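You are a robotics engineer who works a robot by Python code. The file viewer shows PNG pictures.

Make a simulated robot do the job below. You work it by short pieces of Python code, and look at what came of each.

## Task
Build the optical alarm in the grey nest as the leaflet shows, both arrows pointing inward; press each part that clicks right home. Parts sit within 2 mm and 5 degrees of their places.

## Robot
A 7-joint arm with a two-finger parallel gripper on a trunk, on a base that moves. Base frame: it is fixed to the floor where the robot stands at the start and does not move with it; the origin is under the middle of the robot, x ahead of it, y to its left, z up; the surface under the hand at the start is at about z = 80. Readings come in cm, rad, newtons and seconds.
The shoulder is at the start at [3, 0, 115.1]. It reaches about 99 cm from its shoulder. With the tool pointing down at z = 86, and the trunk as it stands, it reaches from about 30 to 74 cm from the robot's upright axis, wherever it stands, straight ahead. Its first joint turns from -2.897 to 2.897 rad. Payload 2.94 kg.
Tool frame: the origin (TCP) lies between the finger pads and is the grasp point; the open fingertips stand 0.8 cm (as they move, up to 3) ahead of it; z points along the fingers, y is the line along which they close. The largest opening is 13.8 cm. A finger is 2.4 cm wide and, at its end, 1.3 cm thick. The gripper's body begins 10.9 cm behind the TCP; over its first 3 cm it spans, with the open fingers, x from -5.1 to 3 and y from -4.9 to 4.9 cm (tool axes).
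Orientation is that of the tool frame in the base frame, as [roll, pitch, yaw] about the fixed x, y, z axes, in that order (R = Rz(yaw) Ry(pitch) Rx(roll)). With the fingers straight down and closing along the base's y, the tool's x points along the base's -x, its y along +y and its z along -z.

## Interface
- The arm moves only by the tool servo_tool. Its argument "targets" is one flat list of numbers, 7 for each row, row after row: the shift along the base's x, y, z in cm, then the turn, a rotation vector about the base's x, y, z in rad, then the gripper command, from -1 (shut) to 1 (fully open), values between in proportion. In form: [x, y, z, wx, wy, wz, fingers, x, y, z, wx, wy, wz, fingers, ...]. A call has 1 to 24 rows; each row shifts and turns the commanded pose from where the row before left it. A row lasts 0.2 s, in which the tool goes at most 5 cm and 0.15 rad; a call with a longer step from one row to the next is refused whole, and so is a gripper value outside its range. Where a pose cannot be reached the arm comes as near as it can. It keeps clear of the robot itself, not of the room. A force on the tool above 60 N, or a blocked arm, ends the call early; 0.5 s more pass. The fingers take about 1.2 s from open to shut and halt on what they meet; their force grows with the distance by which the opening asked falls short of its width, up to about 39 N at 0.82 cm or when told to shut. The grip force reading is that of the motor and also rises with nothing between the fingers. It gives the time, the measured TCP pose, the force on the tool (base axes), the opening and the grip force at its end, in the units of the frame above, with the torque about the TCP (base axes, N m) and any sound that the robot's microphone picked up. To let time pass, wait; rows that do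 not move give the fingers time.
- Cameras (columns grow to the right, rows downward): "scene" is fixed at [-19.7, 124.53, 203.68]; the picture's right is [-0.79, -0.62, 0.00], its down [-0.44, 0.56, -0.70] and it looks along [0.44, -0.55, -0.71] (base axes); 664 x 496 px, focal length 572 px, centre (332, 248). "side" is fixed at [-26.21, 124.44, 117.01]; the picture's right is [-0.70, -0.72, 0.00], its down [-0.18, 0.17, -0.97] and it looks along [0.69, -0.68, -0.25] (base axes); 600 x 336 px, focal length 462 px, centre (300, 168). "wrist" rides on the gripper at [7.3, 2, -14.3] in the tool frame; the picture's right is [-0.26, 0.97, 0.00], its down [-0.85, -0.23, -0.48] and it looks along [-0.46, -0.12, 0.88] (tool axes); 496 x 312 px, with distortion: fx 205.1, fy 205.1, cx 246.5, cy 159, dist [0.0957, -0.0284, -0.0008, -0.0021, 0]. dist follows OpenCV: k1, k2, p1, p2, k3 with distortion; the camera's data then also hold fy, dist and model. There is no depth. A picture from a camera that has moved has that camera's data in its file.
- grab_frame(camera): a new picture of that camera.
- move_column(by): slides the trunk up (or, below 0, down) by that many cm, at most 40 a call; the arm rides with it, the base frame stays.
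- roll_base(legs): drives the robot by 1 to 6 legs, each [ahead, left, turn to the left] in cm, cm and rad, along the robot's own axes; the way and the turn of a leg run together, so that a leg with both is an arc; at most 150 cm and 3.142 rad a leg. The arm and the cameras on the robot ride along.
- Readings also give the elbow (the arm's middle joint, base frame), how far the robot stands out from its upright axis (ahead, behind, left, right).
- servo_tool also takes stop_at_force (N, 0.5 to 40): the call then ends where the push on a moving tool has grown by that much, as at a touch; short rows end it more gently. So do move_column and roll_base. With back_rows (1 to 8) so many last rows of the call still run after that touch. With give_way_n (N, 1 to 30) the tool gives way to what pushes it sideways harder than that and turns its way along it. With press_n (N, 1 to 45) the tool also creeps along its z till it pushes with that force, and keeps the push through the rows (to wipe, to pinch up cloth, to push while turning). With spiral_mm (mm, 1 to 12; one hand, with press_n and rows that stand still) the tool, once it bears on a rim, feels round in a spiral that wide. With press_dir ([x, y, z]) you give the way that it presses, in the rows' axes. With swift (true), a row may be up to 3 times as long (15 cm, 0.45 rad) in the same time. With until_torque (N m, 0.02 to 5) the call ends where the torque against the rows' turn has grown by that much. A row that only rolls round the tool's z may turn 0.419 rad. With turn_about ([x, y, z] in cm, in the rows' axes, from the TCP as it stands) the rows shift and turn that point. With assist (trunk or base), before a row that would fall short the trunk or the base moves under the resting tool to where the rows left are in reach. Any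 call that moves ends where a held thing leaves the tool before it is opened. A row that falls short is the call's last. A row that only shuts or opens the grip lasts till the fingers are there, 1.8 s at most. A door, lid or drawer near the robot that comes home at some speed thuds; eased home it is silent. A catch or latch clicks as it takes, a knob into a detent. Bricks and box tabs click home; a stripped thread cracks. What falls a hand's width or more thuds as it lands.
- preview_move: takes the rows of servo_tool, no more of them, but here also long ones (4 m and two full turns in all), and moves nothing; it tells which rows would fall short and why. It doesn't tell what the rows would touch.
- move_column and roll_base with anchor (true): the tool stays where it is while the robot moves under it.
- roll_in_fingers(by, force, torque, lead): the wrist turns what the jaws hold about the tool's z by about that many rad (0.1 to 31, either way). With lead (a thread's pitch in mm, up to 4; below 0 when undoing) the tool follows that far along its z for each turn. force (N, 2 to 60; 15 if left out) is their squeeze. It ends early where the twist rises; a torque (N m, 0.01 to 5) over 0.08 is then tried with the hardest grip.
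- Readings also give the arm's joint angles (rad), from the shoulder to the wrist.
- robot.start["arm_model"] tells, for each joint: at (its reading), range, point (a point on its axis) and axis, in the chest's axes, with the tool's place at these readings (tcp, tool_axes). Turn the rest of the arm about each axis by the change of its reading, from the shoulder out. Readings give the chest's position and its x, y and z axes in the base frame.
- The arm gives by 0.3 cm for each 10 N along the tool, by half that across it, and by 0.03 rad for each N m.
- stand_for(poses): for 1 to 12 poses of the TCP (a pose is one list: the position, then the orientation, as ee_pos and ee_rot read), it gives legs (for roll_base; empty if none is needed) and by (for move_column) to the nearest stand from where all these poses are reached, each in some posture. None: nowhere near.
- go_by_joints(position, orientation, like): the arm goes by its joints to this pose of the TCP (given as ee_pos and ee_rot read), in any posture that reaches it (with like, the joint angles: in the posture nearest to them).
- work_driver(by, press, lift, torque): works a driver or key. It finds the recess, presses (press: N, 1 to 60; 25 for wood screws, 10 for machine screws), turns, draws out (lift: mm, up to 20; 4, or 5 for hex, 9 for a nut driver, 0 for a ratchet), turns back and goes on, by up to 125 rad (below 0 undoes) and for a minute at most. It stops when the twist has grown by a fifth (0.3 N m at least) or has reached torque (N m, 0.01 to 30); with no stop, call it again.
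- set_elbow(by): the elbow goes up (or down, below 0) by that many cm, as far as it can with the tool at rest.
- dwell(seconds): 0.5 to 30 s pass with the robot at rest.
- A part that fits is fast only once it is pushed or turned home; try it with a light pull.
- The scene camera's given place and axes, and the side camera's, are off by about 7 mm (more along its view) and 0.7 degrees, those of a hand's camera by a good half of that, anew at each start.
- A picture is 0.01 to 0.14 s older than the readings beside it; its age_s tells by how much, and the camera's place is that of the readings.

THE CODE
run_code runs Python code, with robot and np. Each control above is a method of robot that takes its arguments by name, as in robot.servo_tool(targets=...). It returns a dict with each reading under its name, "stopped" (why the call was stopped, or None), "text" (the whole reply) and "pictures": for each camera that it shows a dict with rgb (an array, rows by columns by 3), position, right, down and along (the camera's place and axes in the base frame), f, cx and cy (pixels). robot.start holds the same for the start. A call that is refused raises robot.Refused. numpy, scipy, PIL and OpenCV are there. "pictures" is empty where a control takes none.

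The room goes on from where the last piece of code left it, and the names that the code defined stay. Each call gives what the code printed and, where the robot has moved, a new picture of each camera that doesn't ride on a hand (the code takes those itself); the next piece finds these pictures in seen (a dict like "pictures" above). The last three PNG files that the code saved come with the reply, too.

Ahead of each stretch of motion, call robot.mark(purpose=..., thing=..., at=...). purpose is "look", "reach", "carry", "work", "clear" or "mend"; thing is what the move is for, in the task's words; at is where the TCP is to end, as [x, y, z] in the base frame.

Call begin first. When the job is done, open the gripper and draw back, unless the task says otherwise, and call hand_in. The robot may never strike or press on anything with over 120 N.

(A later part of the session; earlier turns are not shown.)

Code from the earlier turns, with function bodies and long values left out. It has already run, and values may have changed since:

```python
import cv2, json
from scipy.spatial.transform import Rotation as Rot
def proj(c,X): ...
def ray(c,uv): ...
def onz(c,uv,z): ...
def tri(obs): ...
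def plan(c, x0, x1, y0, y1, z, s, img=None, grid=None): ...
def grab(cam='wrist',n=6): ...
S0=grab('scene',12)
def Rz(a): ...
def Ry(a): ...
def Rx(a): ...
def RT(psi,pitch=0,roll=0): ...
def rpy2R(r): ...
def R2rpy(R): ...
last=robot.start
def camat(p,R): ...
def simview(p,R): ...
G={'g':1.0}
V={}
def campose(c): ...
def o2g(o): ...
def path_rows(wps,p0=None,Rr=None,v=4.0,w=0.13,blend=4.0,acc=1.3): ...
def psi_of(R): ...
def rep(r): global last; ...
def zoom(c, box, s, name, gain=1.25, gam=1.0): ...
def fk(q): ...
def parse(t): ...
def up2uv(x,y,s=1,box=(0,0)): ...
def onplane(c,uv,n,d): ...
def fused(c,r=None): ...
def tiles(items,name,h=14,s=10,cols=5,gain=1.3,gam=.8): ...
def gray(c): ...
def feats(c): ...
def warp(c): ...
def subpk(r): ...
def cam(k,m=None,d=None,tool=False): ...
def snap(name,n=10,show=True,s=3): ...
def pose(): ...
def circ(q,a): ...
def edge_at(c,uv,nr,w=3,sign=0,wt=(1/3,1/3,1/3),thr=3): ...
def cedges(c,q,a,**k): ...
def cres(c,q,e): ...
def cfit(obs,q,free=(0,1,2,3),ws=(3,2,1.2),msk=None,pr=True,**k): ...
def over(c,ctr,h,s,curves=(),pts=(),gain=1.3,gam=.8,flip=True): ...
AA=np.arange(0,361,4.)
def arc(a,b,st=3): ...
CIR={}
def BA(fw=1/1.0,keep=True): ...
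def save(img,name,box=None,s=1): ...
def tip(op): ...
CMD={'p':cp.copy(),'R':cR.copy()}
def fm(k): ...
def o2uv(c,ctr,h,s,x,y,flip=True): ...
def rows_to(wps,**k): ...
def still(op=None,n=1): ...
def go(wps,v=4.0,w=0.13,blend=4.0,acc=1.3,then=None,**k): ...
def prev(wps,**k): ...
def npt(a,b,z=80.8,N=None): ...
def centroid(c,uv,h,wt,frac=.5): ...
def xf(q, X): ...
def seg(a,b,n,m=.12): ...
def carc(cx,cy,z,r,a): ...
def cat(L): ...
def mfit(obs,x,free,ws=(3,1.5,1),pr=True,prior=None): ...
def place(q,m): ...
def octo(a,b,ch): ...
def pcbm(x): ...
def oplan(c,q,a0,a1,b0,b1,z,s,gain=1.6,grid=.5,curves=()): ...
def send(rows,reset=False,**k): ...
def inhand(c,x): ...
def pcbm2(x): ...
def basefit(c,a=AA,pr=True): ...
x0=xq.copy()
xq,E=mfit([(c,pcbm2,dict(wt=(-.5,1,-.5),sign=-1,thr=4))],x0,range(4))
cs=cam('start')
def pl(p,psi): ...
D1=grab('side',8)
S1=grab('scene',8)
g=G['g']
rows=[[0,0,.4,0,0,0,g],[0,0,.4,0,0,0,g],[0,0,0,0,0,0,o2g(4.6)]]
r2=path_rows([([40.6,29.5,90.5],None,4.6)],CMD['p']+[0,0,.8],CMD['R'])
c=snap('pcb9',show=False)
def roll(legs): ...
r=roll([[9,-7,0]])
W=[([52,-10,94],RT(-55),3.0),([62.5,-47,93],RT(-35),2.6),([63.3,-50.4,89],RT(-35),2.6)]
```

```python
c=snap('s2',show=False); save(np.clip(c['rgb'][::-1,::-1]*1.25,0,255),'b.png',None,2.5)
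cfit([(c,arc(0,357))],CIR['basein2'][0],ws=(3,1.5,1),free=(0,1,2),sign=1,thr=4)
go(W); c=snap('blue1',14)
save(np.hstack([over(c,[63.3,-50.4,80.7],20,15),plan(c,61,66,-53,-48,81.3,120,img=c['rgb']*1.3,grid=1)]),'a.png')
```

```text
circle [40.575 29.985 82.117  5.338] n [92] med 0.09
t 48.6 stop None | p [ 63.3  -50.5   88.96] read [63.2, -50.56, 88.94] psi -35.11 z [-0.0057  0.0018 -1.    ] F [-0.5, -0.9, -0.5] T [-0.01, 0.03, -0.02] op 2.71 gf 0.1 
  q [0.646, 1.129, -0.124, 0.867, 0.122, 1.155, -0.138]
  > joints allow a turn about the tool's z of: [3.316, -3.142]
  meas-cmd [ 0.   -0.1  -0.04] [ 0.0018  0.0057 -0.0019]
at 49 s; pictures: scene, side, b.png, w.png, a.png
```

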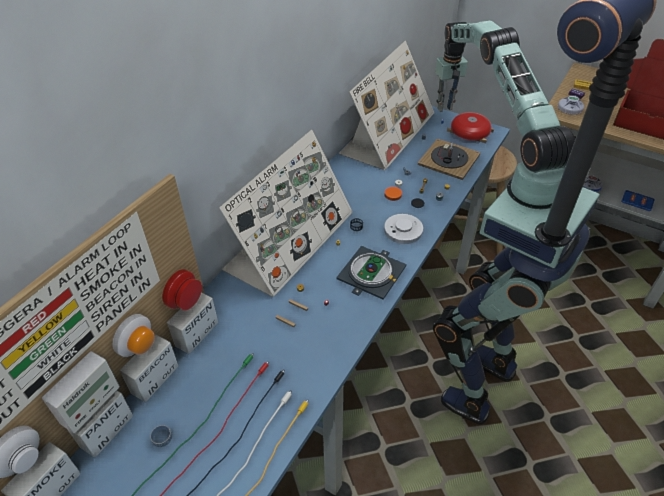

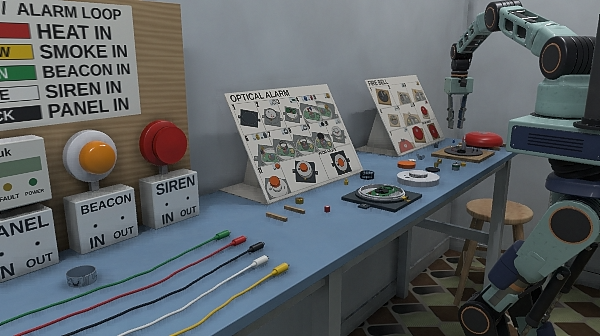

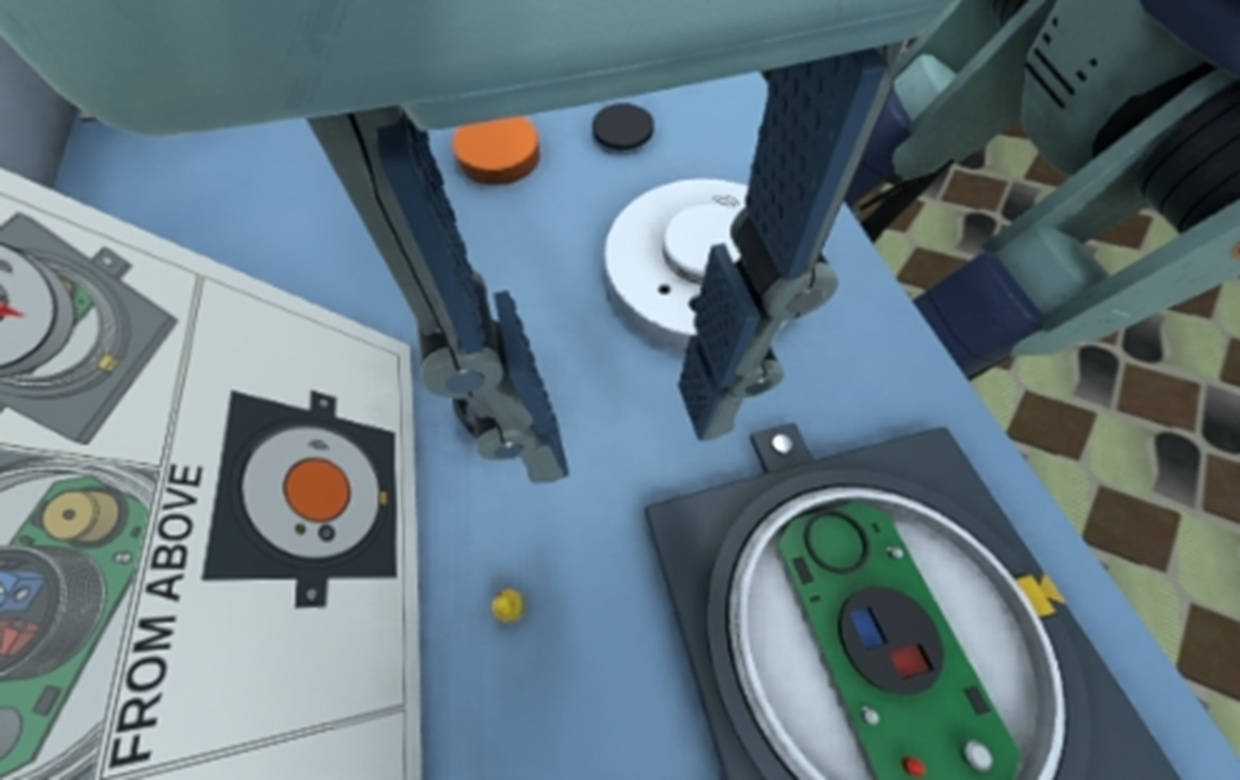

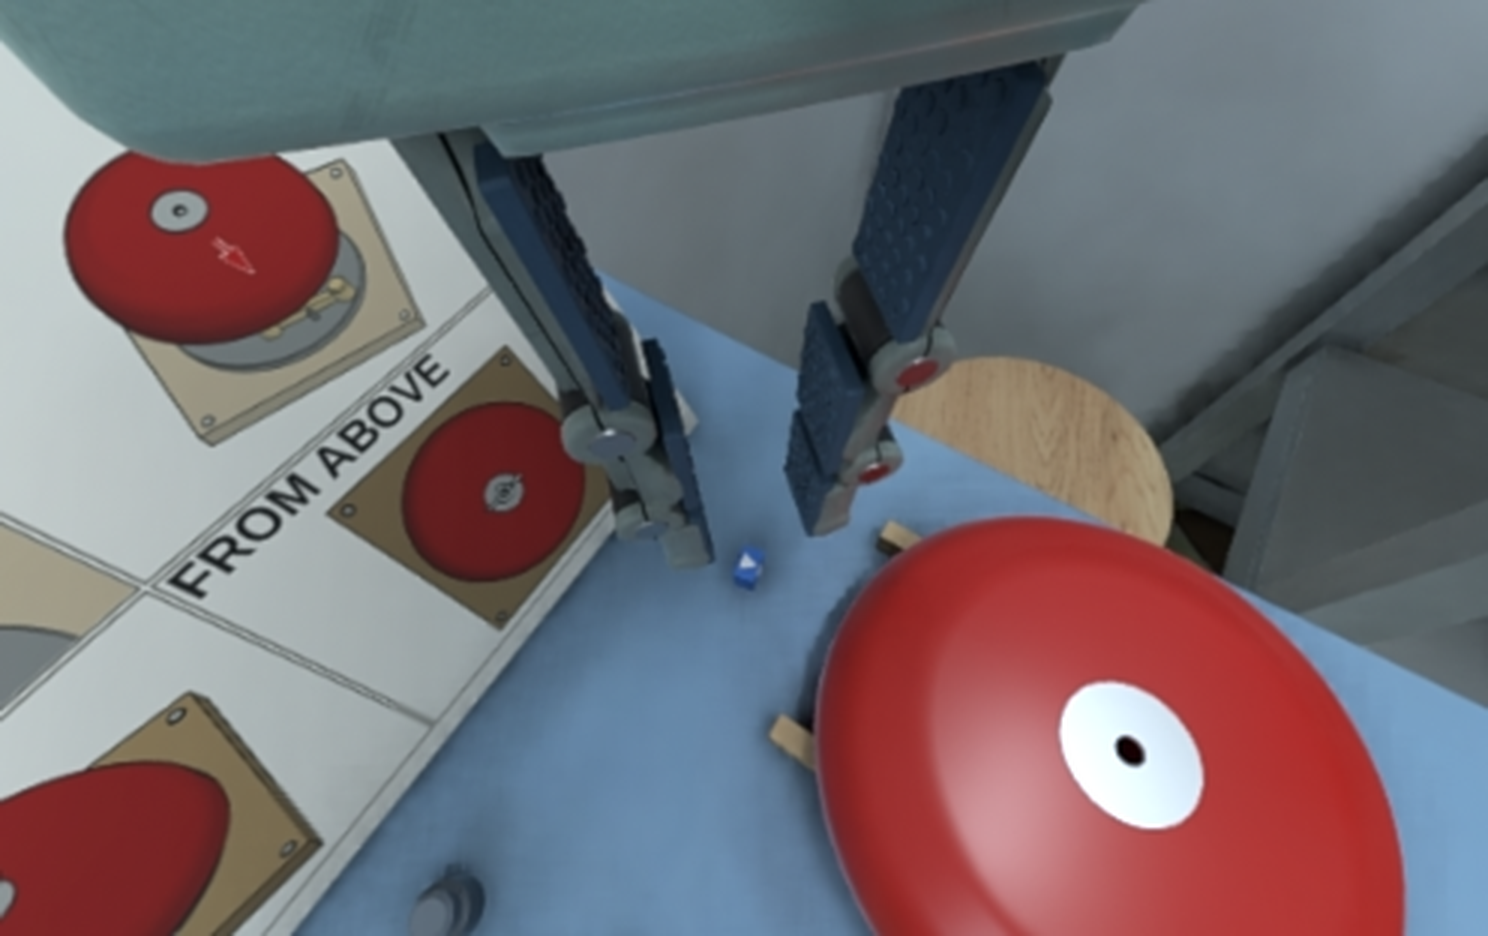

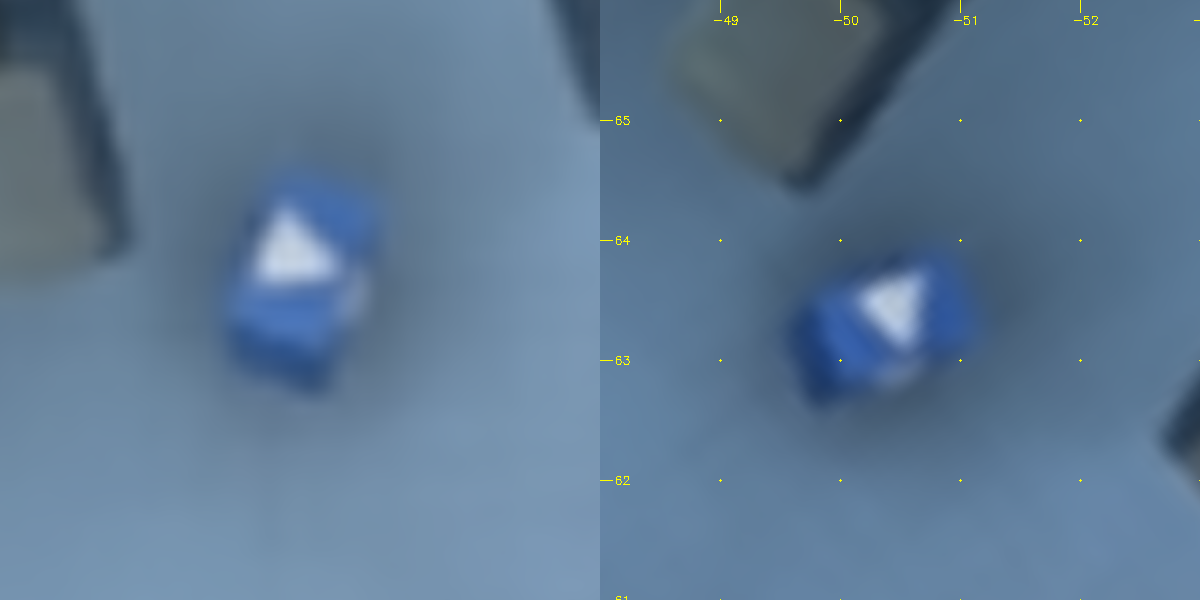

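```python
go([([63.42,-50.36,86],RT(23),2.4),([63.42,-50.36,83.33],RT(23),2.4)],v=3,blend=1.5)
c=snap('blue2',14,show=False)
def boxc(q,w=.8,l=1.2,h=1.4):
    # q: x,y,ztop,arrow direction
    T=[(w/2,-l/2),(w/2,l/2),(-w/2,l/2),(-w/2,-l/2),(w/2,-l/2)]
    return [xf(q,[(*t,0) for t in T]),xf(q,[(*t,-h) for t in T])]
q=[63.4,-50.42,81.35,203]
save(np.vstack([np.hstack([over(c,[63.4,-50.4,80.7],20,15,gain=1.6),plan(c,61,66,-53,-48,81.35,120,img=c['rgb']*1.6,grid=1)]),np.hstack([over(cam(k),[63.4,-50.4,80.7],20,15,boxc(q),gain=1.6) for k in('blue2','blue1')])]),'a.png')
```

```text
t 51.3 stop None | p [ 63.4  -50.5   83.35] read [63.36, -50.54, 83.34] psi 22.91 z [-0.0043 -0.0014 -1.    ] F [-0.3, 0.8, 0.4] T [0.01, 0.02, -0.01] op 2.39 gf 0.0 
  q [0.717, 1.223, 0.058, 0.843, -0.066, 1.079, -1.07]
  > joints allow a turn about the tool's z of: [4.363, -2.094]
  meas-cmd [-0.02 -0.14  0.02] [-0.0014  0.0043 -0.0016]
at 51 s; pictures: scene, side, a.png
```

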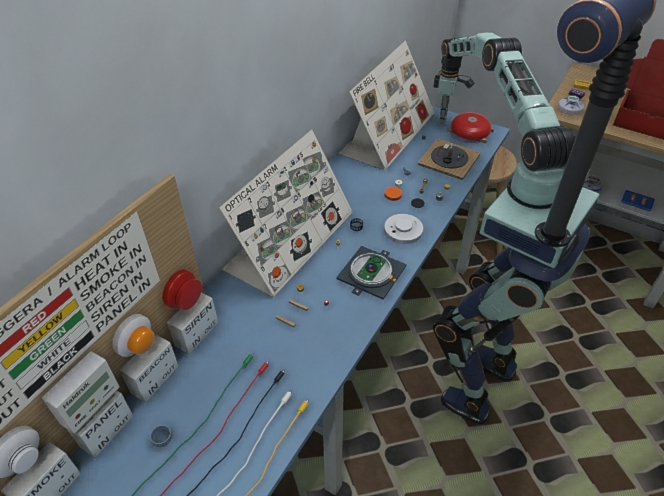

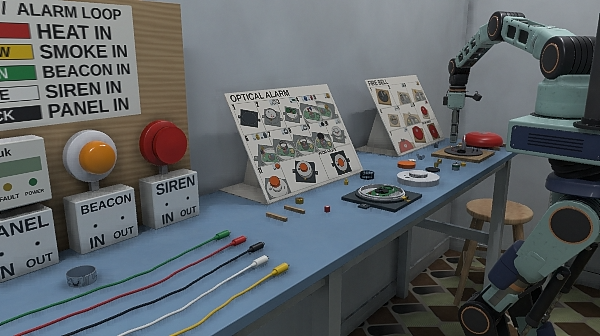

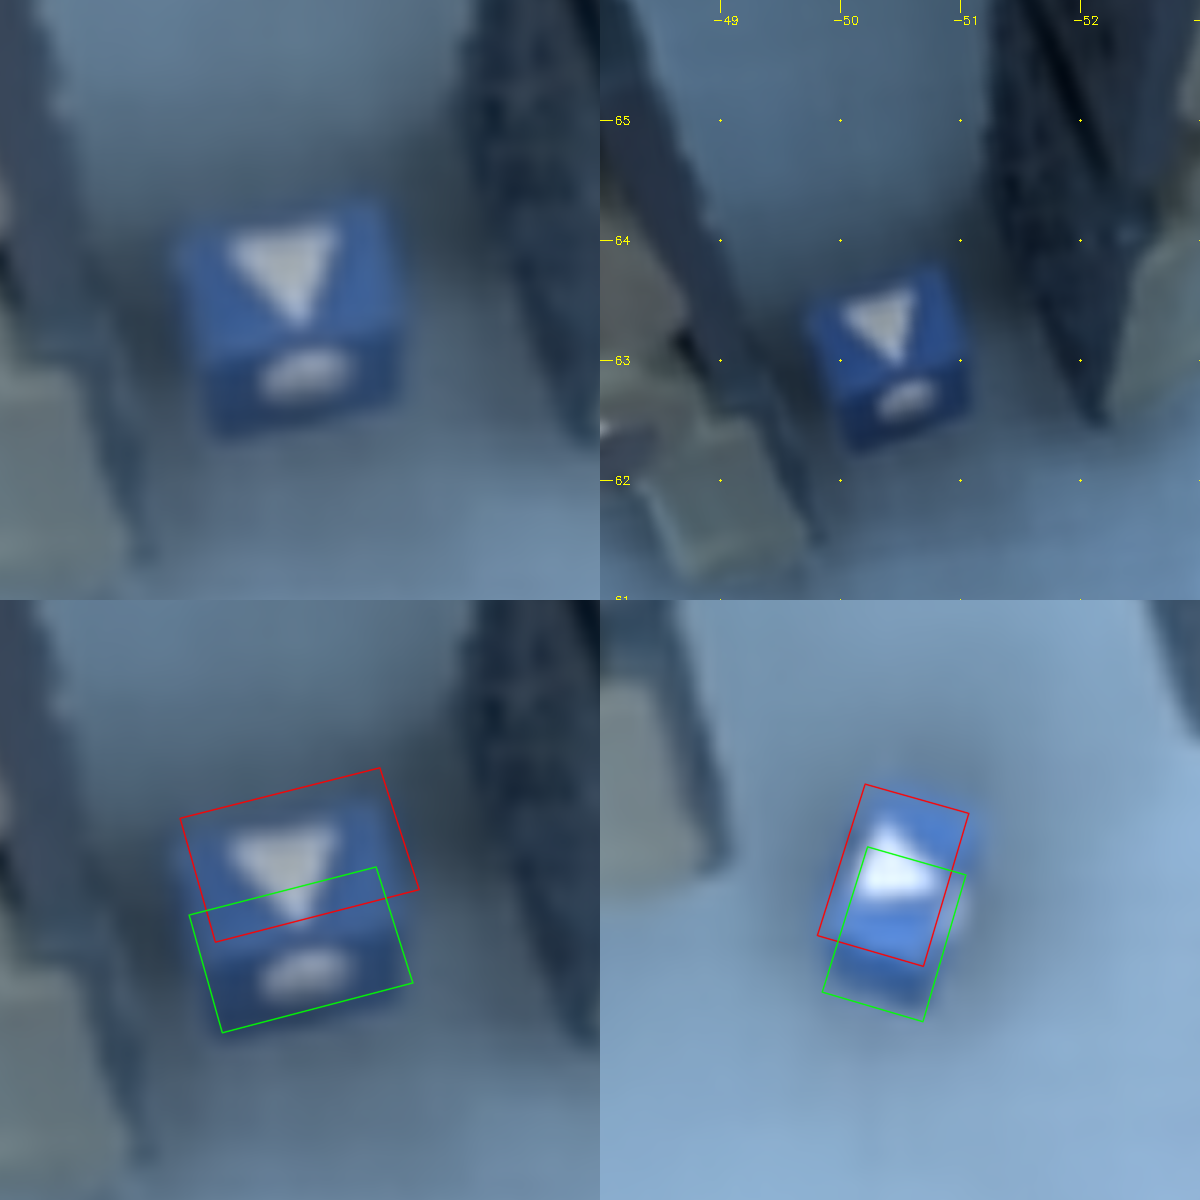

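```python
g=G['g']
send(np.vstack([[[-.08,.11,-.02,0,0,np.radians(-3),g]],still(),still(0.8,2)]))
c=snap('blue3',14,show=False)
def blockm(x):
    w,l,h=x[4:7]
    return place(x[:4],cat([seg((w/2,l/2,0),(-w/2,l/2,0),5,.2),seg((-w/2,l/2,0),(-w/2,-l/2,0),7,.15),seg((-w/2,-l/2,0),(w/2,-l/2,0),5,.2),seg((w/2,-l/2,-h),(w/2,l/2,-h),7,.2)]))
def blockf(x):
    w,l,h=x[4:7]
    return place(x[:4],cat([seg((w/2,-l/2,0),(w/2,-l/4,0),3,.3),seg((w/2,l/4,0),(w/2,l/2,0),3,.3)]))
kb=dict(wt=(0,-1,1),sign=-1,thr=2)
xb,E=mfit([(cam('blue2'),blockm,kb),(cam('blue2'),blockf,dict(wt=(0,0,1),sign=-1,thr=2))],[63.3,-50.38,81.35,200,.8,1.2,1.4],[0,1,3,4,5,6],ws=(2,1.5,1))
ta=[centroid(cam(k),proj(cam(k),[63.35,-50.38,81.35]),6.5,(1,0,0)) for k in('blue1','blue2')]
print(tri([(cam('blue1'),ta[0]),(cam('blue2'),ta[1])]))
save(np.hstack([over(cam('blue2'),[63.3,-50.4,80.7],20,15,boxc(xb[:4],*xb[4:7]),E,gain=1.6),over(c,[63.3,-50.4,80.7],20,15,gain=1.6)]),'a.png')
```

```text
t 53.0 stop None | p [ 63.42 -50.25  83.23] read [63.4, -50.23, 83.21] psi 19.90 z [-0.0049 -0.0024 -1.    ] F [0.2, 0.5, 0.7] T [-0.04, -0.03, 0.0] op 1.18 gf 16.7 
  q [0.714, 1.215, 0.047, 0.86, -0.056, 1.068, -1.019]
  > mean force: [-0.28, -0.11, 0.16]
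  > joints allow a turn about the tool's z of: [4.363, -2.269]
  meas-cmd [ 0.08 -0.   -0.08] [-0.0024  0.0049 -0.0017]
fit [63.255, -50.385, 81.35, 198.692, 0.867, 1.222, 1.257] n [24, 6] med 0.11
(array([ 63.38139218, -50.41313023,  81.25998721]), [array([-0.2, -0.7]), array([-0.6,  0.7])])
at 53 s; pictures: scene, side, a.png
```

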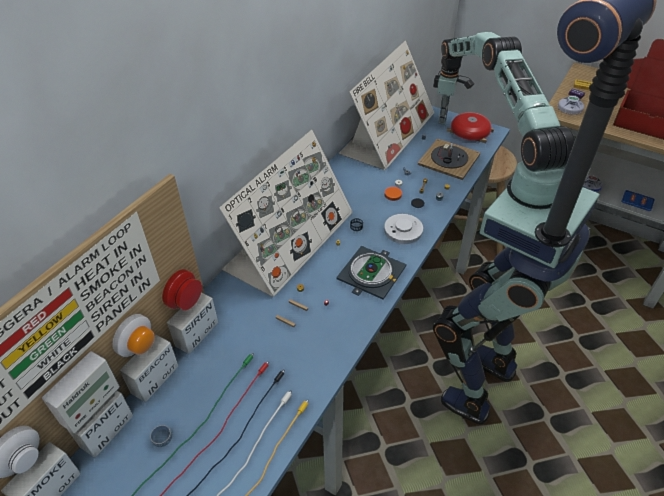

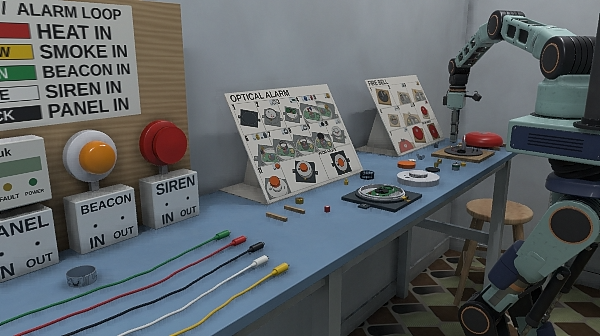

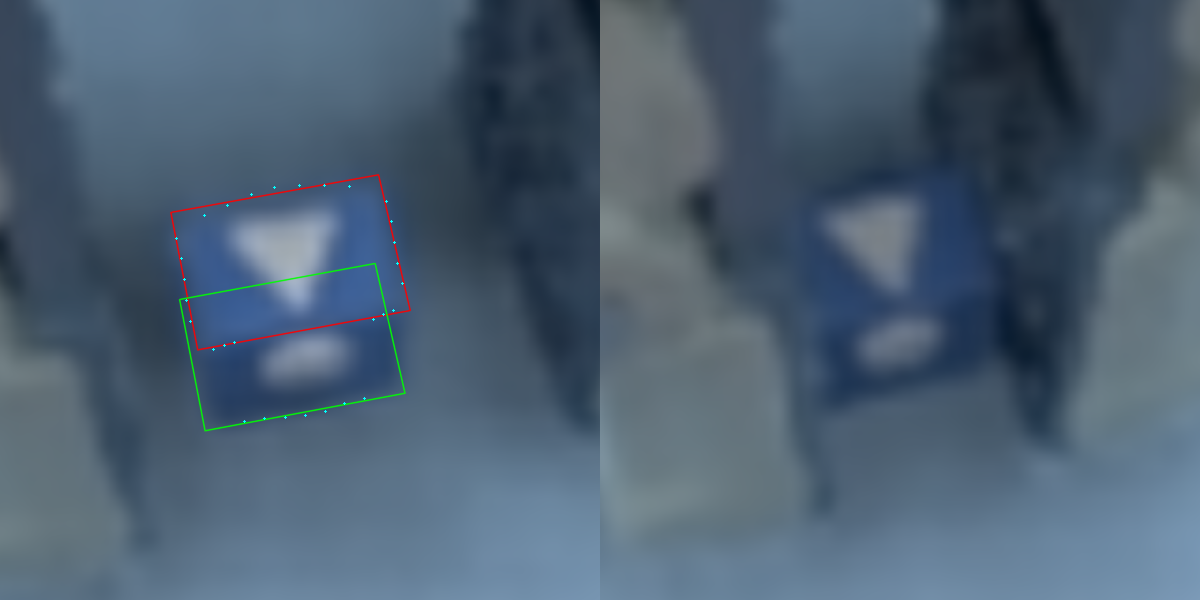

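```python
def blockfb(x):
    w,l,h=x[4:7]
    return place(x[:4],cat([seg((-w/2,l/2,0),(-w/2,-l/2,0),7,.2),seg((w/2,-l/2,-h),(w/2,l/2,-h),7,.2)]))
c=cam('blue3')
xb,E=mfit([(c,blockfb,kb)],[63.3,-50.29,81.26,199.9,.8,1.2,1.3],[0,4],ws=(2,1.5,1)); print(inhand(c,xb))
t3=centroid(c,proj(c,[63.4,-50.27,81.26]),6.5,(1,0,0)); print('tri in hand',inhand(c,[*onz(c,t3,81.26),0]))
# socket positions relative to the disc, from several views
def discfit(c,x0,a=AA,pr=True,free=(0,1)):
    # only the far side shows the top edge against the board; near side: top edge against dark wall
    az=np.degrees(np.arctan2(*(c['position'][:2]-np.array(x0[:2]))[::-1])); a=np.asarray(a); d=np.cos(np.radians(a-az))
    far=lambda x:carc(x[0],x[1],x[2],x[3],a[d<0]); near=lambda x:carc(x[0],x[1],x[2]-.3,x[3],a[d>0])
    return mfit([(c,far,dict(wt=(0,1,0),sign=1,thr=3)),(c,near,dict(wt=(-.5,1.5,-.5),sign=1,thr=3))],x0,free,ws=(2.5,1.2,1),pr=pr)
ims=[]
for k,x0,ang in [('pcb2',[36.54,48.8,80.42,1.8],20.75),('A',[36.54,48.8,80.42,1.8],20.75),('pcb9',[40.55,29.93,82.03,1.8],6.83),('s2',[40.55,29.93,82.03,1.8],6.83)]:
    x,_=discfit(cam(k),x0,free=(0,1,3))
    R_=lambda a,b,w,l:[(a+w/2,b-l/2),(a+w/2,b+l/2),(a-w/2,b+l/2),(a-w/2,b-l/2),(a+w/2,b-l/2)]
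    ims.append(oplan(cam(k),[*x[:3],ang],-2,2,-2,2,0,160,gain=2,curves=[R_(-.29,.88,1.3,.9),R_(.67,-.47,.9,1.3)]))
save(np.vstack([np.hstack(ims[:2]),np.hstack(ims[2:])]),'b.png')
PCB=[40.56,29.93,81.72,6.83]
tb=xf(PCB,[.67+.12,-.47,0]); print(tb)
W=[([63.2,-50,91],RT(20)),([52,-10,93],RT(14)),([tb[0],tb[1]-2,90],RT(6.85)),([tb[0],tb[1],85.8],RT(6.85))]
prev(W,v=4.6)
robot.mark(purpose='carry',thing='blue arrow part into its socket',at=[float(tb[0]),float(tb[1]),85.0])
go(W,v=4.9,acc=1.7); c=snap('blue4',14,show=False)
save(over(c,[40.5,30,82],70,9,gain=1.6),'a.png')
```

```text
fit [63.396, -50.29, 81.26, 199.9, 0.859, 1.2, 1.3] n [10] med 0.12
[  0.025  -0.028   1.974 180.   ]
tri in hand [  0.122   0.021   1.974 -19.9  ]
fit [36.542, 48.775, 80.42, 1.807] n [46, 45] med 0.10
fit [36.547, 48.794, 80.42, 1.801] n [46, 45] med 0.09
fit [40.548, 29.942, 82.03, 1.809] n [45, 46] med 0.10
fit [40.568, 29.952, 82.03, 1.806] n [45, 46] med 0.09
[41.40028788 29.55728527 81.72      ]
24 rows every row is in reach
t 57.8 stop None | p [41.36 29.54 85.83] read [41.33, 29.53, 85.79] psi 6.92 z [ 0.0002 -0.0057 -1.    ] F [-0.5, -0.1, -0.2] T [0.01, 0.0, -0.03] op 1.18 gf 17.4 
  q [-0.841, 0.691, 0.075, 1.885, -0.094, 0.572, 0.853]
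  > joints allow a turn about the tool's z of: [3.142, -4.712]
  meas-cmd [-0.04 -0.02  0.03] [-0.0057 -0.0002  0.0011]
at 58 s; pictures: scene, side, b.png, a.png
```

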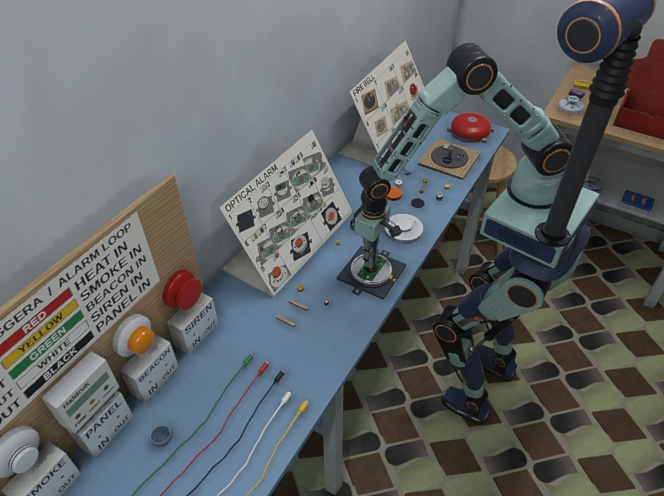

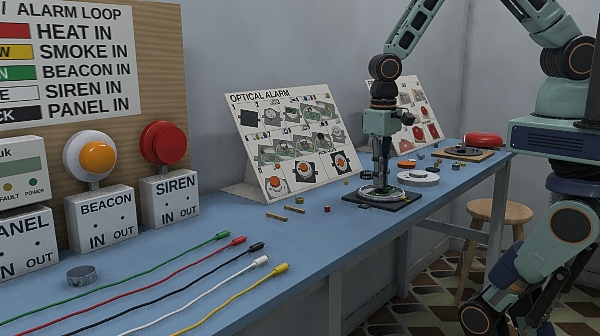

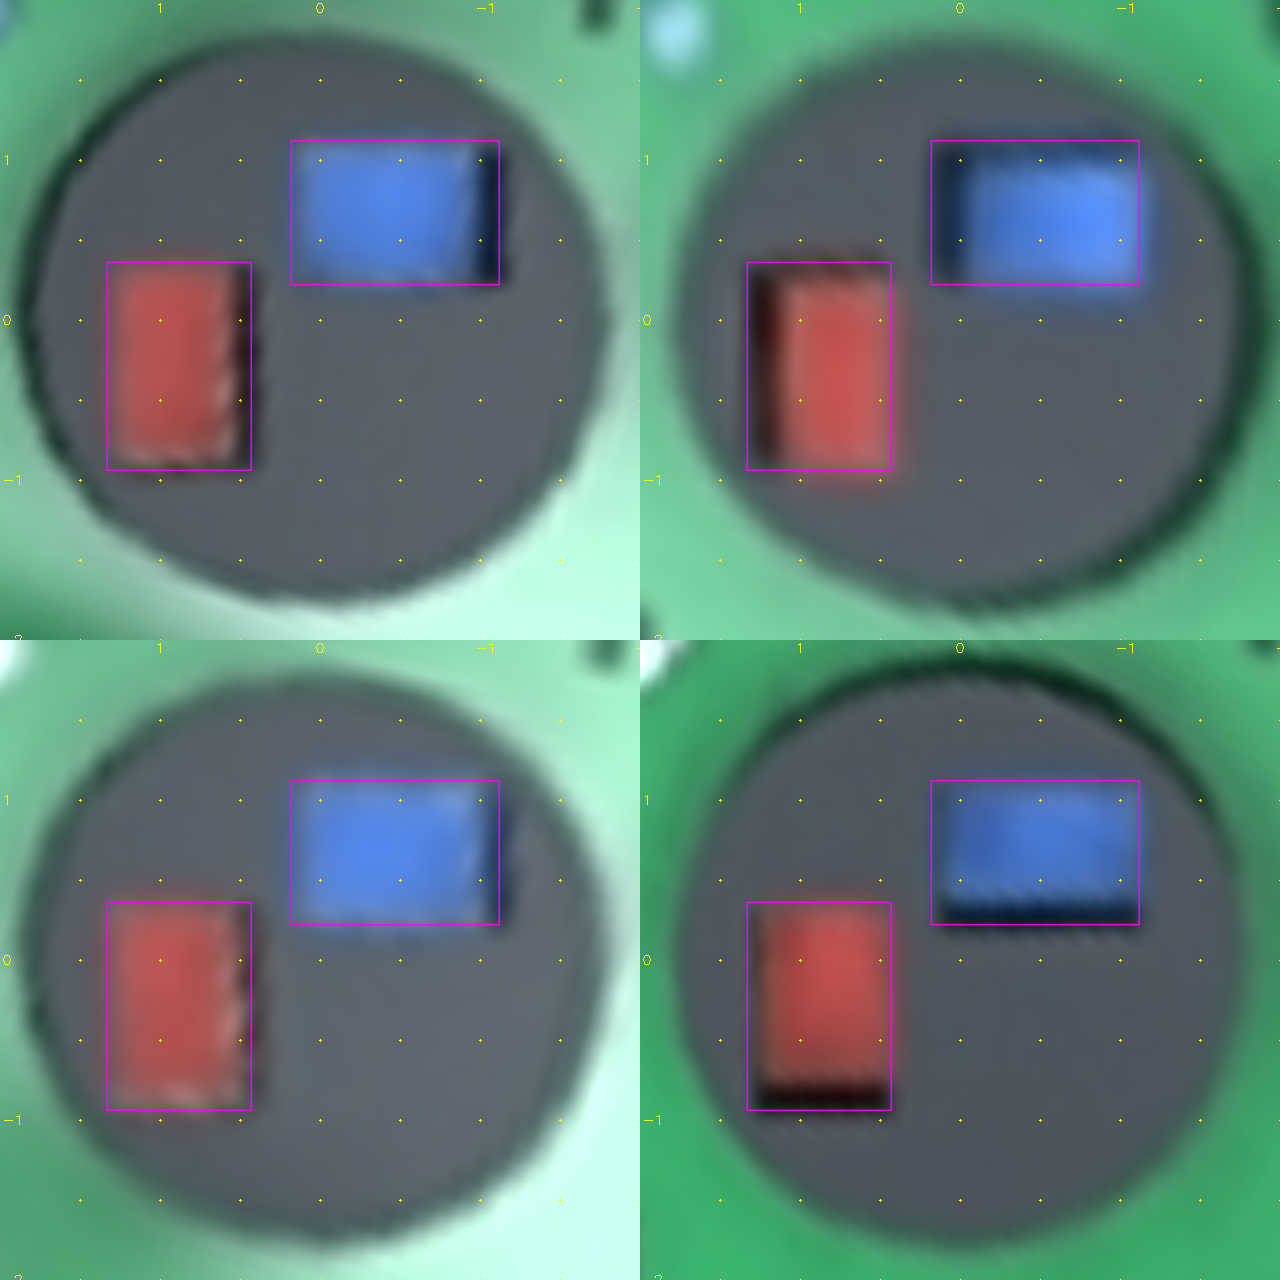

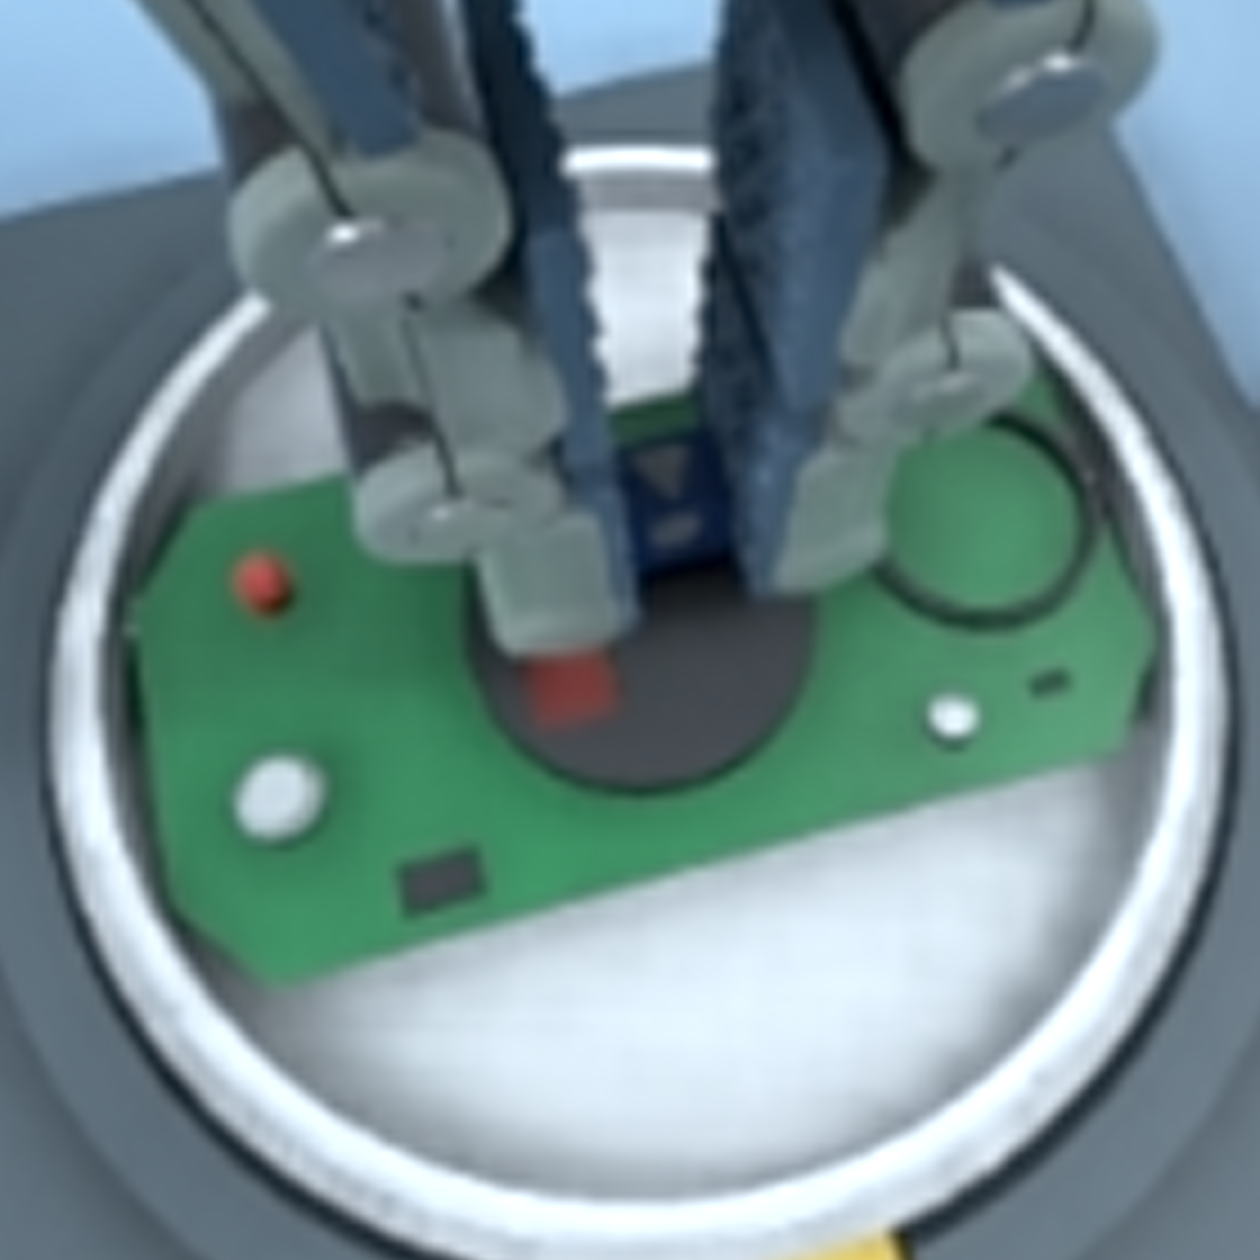

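```python
SB=np.array([.65,-.5,0]);SR=np.array([-.3,.85,0])
def fingermask(c,extra=0):
    tc=cam(c,tool=True) if isinstance(c,str) else c; o=tc['op']/2;t=tip(2*o);m=np.zeros((312,496),np.uint8)
    for s in(1,-1):
        boxes=[[(x,s*y,z) for x in(-1.35,1.35) for y in(o-.05,o+1.55) for z in(t+.05,t-3.5)],[(x,s*y,z) for x in(-1.5,1.5) for y in(o-.05,o+2.4) for z in(t-2.8,t-9)],[(x,s*y,z) for x in(-1.5,1.5) for y,z in((o-.1,t-8),(o+2.4,t-8),(1.8,-11),(5+max(0,o-2)*.45,-11))]]
        for b in boxes: cv2.fillConvexPoly(m,cv2.convexHull(np.int32(np.clip(proj(tc,np.array(b)),-2000,2000))),1)
    cv2.fillPoly(m,[np.int32([(496,250),(320,255),(100,300),(100,312),(496,312)])],1)
    return cv2.dilate(m,np.ones((5+extra,5+extra)))
def vis(k,X,m=None):
    m=fingermask(k) if m is None else m; uv=np.int32(np.round(proj(cam(k),X))); ok=(uv[:,0]>3)&(uv[:,0]<492)&(uv[:,1]>3)&(uv[:,1]<308)
    ok[ok]=m[uv[ok,1],uv[ok,0]]==0; return ok
RIM=np.array([40.55,29.94,82.12,5.338])
def rimfit(k,free=(0,1,2),pr=True):
    a=arc(0,357);a=a[vis(k,circ(RIM,a))]
    return cfit([(cam(k),a)],RIM,ws=(2.5,1.5,1),free=free,sign=1,thr=4,pr=pr)[0]
for k in('pcb9','s2','blue4'):
    q=rimfit(k); a=arc(0,357); a=a[vis(k,circ([40.55,29.94,82,1.8],a))&((k!='blue4')|(abs(a-185)<110))]; x,_=discfit(cam(k),[*q[:2],q[2]-.09,1.805],a)
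c=cam('blue4'); tc=cam('blue4',tool=True)
bq=[*(c['p']+c['R']@[.05,0,1.97]),psi_of(c['R'])+180,.8,1.2,1.3]
xb,E=mfit([(c,blockfb,kb)],bq,[0,4],ws=(2,1.5,1)); print(inhand(c,xb))
sock=[*xf([*x[:3],6.83],SB),186.83]; print('socket',np.round(sock,3),'block bottom',xb[:3]+c['R'][:,2]*1.3)
save(np.hstack([over(c,xb[:3],22,15,gain=2.5),over(c,xb[:3],22,15,boxc(xb[:4],.8,1.2,1.3)+boxc(sock,.9,1.3,0)[:1],E,gain=2.5)]),'a.png')
```

```text
circle [40.561 29.983 82.213  5.338] n [86] med 0.10
fit [40.553, 29.969, 82.123, 1.805] n [60, 60] med 0.10
circle [40.575 29.985 82.117  5.338] n [91] med 0.10
fit [40.568, 29.952, 82.027, 1.805] n [60, 60] med 0.10
circle [40.619 29.916 82.21   5.338] n [79] med 0.10
fit [40.617, 29.89, 82.12, 1.805] n [0, 47] med 0.01
fit [41.293, 29.52, 83.857, 186.915, 0.837, 1.2, 1.3] n [14] med 0.10
[  0.067   0.002   1.97  180.   ]
socket [ 41.322  29.471  82.12  186.83 ] block bottom [41.29349123 29.51277637 82.55730206]
at 58 s; pictures: a.png
```

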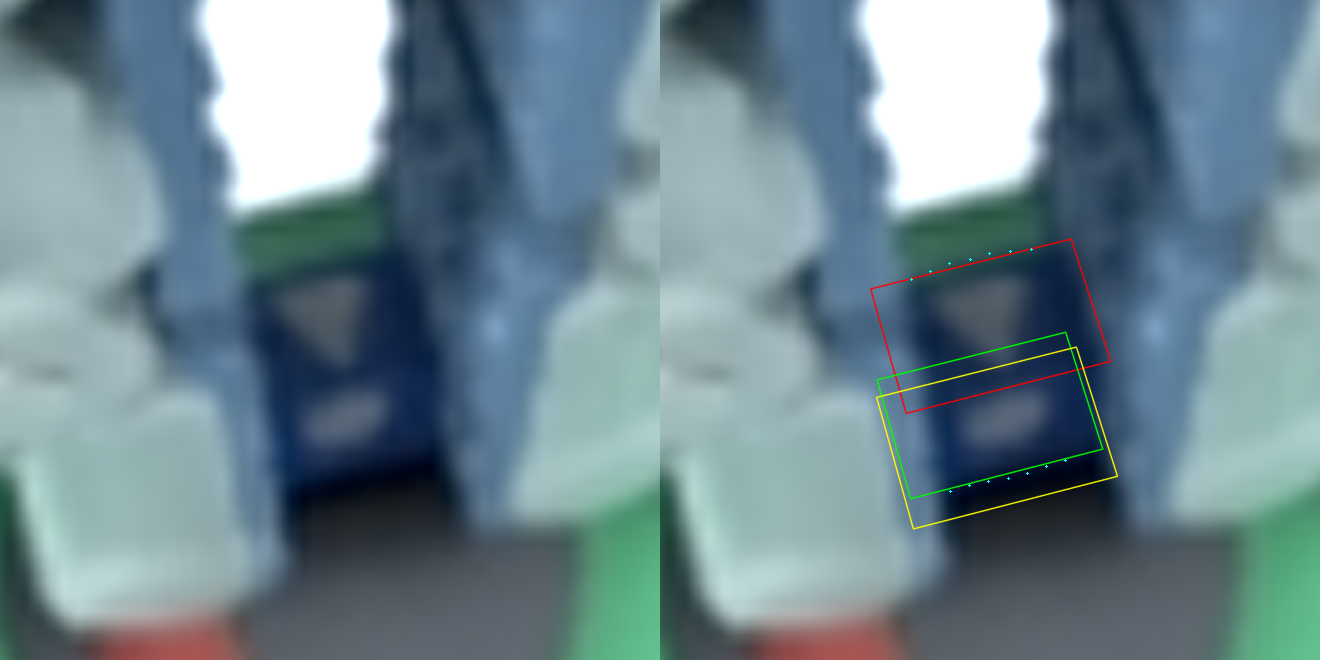

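```python
g=G['g']
send([[.01,-.02,-.15,0,0,0,g]]+[[0,0,-.13,0,0,0,g]]*7,stop_at_force=4)
c=snap('blue5',show=False); q=rimfit('blue5'); print('above rim',c['p'][2]-q[2])
sock=[*xf([q[0],q[1]-.02,q[2]-.09,6.83],SB),186.83]; bq=[*(c['p']+c['R']@[.05,0,1.97]),psi_of(c['R'])+180]; print(np.round(sock,3),np.round(bq,3))
save(np.hstack([over(c,bq[:3],22,15,gain=2.5),over(c,bq[:3],22,15,boxc(bq,.8,1.2,1.3)+boxc(sock,.9,1.3,0)[:1],gain=2.5)]),'a.png')
```

```text
t 59.8 stop stopped in row 7: the force on the tool changed by as much as was asked; the commanded pose now lies on the row's line, as far along as the tool got | p [41.38 29.48 85.16] read [41.41, 29.46, 85.18] psi 7.02 z [ 0.0015 -0.0035 -1.    ] F [0.0, 0.9, 0.9] T [-0.01, 0.03, -0.03] op 1.18 gf 16.7 
  q [-0.838, 0.703, 0.073, 1.885, -0.094, 0.559, 0.852]
  > joints allow a turn about the tool's z of: [3.142, -4.712]
  > heard: snap
  > stopped in row 7: the force on the tool changed by as much as was asked; the commanded pose now lies on the row's line, as far along as the tool got
  meas-cmd [-0.03 -0.06  0.29] [-0.0035 -0.0015  0.0029]
circle [40.616 29.929 82.136  5.338] n [78] med 0.09
above rim 3.028310409823348
[ 41.32   29.49   82.046 186.83 ] [ 41.334  29.465  83.194 187.016]
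at 60 s; pictures: scene, side, a.png
```

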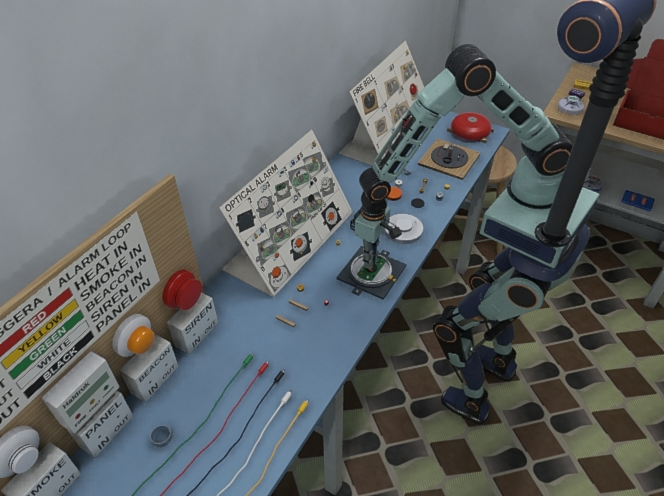

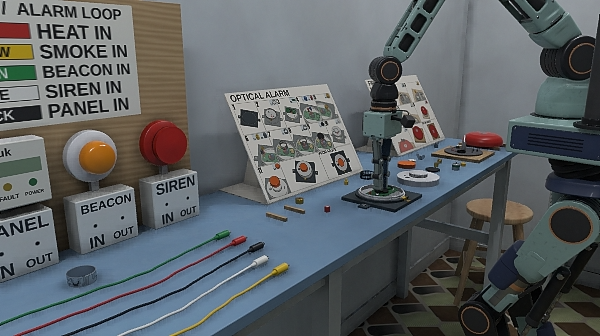

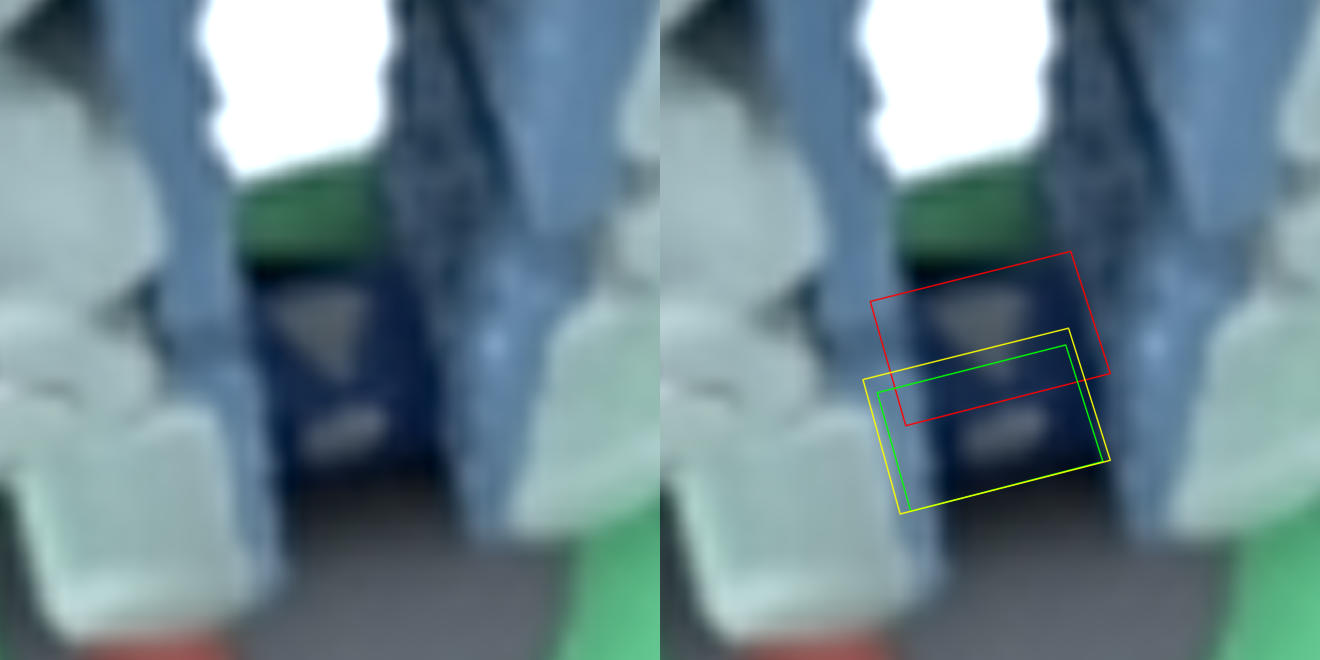

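```python
robot.mark(purpose='work',thing='press the blue arrow part home',at=[41.38,29.48,85.05])
g=G['g']
r=send([[-.02,-.04,-.17,0,0,0,g]]+[[0,0,-.17,0,0,0,g]]*2+[[0,0,0,0,0,0,g]]*2)
c=snap('blue6',show=False); q=rimfit('blue6'); print('above rim',c['p'][2]-q[2])
save(np.hstack([over(cam(k,tool=True),[0,0,2.5],22,10,gain=2.5) for k in('blue4','blue5','blue6')]),'a.png')
```

```text
t 60.9 stop None | p [41.38 29.48 85.14] read [41.41, 29.46, 85.15] psi 7.02 z [ 0.0014 -0.0024 -1.    ] F [-0.4, -1.6, 11.9] T [-0.06, 0.08, -0.01] op 1.18 gf 16.4 
  q [-0.84, 0.707, 0.073, 1.883, -0.094, 0.557, 0.852]
  > mean force: [-1.06, -0.87, 11.71]
  > joints allow a turn about the tool's z of: [3.142, -4.712]
  meas-cmd [-0.01 -0.01  0.48] [-0.0024 -0.0014  0.0029]
circle [40.618 29.93  82.126  5.338] n [78] med 0.10
above rim 3.0108901143418194
at 61 s; pictures: scene, side, a.png
```

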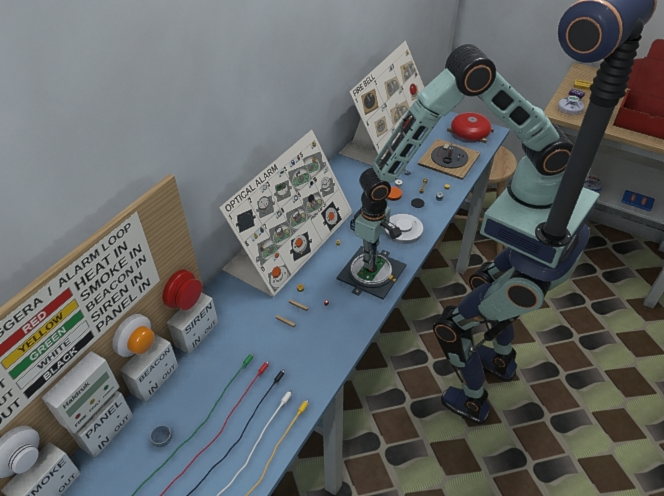

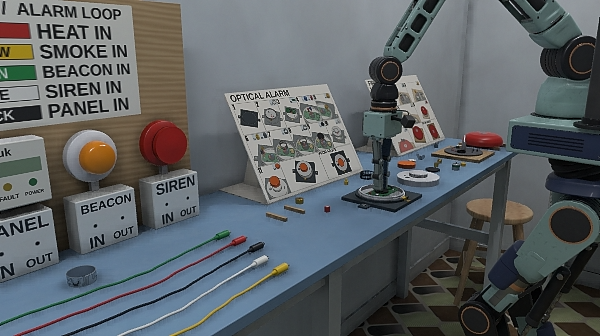

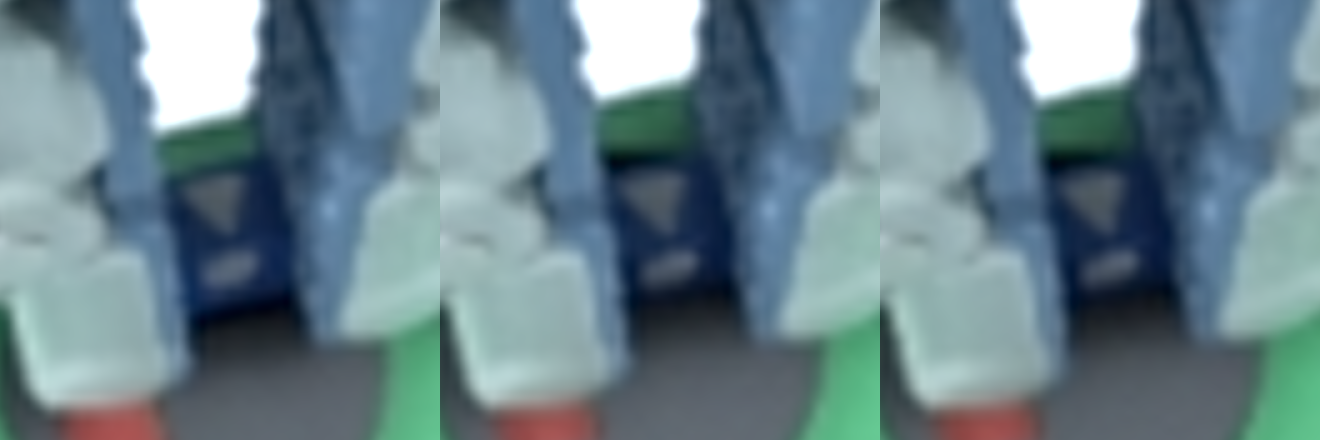

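```python
def release_and(up,op,wps,**k):
    g=G['g']; pre=[]
    if up>0: pre=[[0,0,up/2,0,0,0,g]]*2
    pre+=[[0,0,0,0,0,0,o2g(op)]]
    G['g']=o2g(op); r2=path_rows(wps,CMD['p']+[0,0,up],CMD['R'],**k); G['g']=g
    return send(np.vstack([pre,r2]))
robot.mark(purpose='clear',thing='blue arrow part',at=[41.39,29.49,87.5])
release_and(.5,2.2,[([41.39,29.49,87.5],None)],v=2,acc=1.5)
c=snap('blue7',show=False); save(over(c,[40.5,30,82],60,8,gain=1.6),'b.png')
robot.mark(purpose='reach',thing='red arrow part',at=[42.9,47.29,83.35])
go([([41.6,32,89],None,2.4),([42.9,47.29,88],RT(-7),2.4),([42.9,47.29,83.38],RT(-7),2.4)],blend=2)
c=snap('red1',14,show=False)
kr=dict(wt=(1,-.5,-.5),sign=-1,thr=2)
def redm(x):
    w,l,h=x[4:7]
    return place(x[:4],cat([seg((w/2,l/2,0),(-w/2,l/2,0),5,.2),seg((-w/2,l/2,-h),(-w/2,-l/2,-h),7,.15),seg((-w/2,-l/2,0),(w/2,-l/2,0),5,.2),seg((w/2,-l/2,0),(w/2,l/2,0),7,.2)]))
xr,E=mfit([(c,redm,kr)],[43.6,47.2,81.26,-7,.8,1.2,1.3],[0,1,3,4,5],ws=(3,1.5,1)); print(inhand(c,xr))
save(np.hstack([over(c,xr[:3],22,15,gain=1.8),over(c,xr[:3],22,15,boxc(xr[:4],.8,1.2,1.3),E,gain=1.8)]),'a.png')
```

```text
t 62.6 stop None | p [41.29 29.34 87.41] read [41.24, 29.34, 87.36] psi 6.99 z [ 0.0016 -0.0029 -1.    ] F [-0.5, -0.9, -0.9] T [0.0, -0.03, -0.02] op 2.25 gf 0.0 
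  q [-0.833, 0.651, 0.079, 1.895, -0.089, 0.6, 0.845]
  > joints allow a turn about the tool's z of: [3.142, -4.712]
  meas-cmd [-0.1  -0.15 -0.09] [-0.0029 -0.0016  0.0024]
t 64.9 stop None | p [42.96 47.3  83.23] read [42.88, 47.31, 83.26] psi -6.87 z [-0.0014 -0.0021 -1.    ] F [-0.5, -0.8, 0.0] T [0.02, -0.01, 0.03] op 2.25 gf 0.0 
  q [-1.044, 1.07, 0.019, 1.168, -0.021, 0.906, 1.185]
  > joints allow a turn about the tool's z of: [2.269, -4.712]
  meas-cmd [ 0.06  0.01 -0.15] [-0.0021  0.0014  0.0023]
fit [43.529, 47.267, 81.26, -6.815, 0.78, 1.185, 1.3] n [24] med 0.05
[-0.569  0.044  1.968  0.05 ]
at 65 s; pictures: scene, side, b.png, a.png
```

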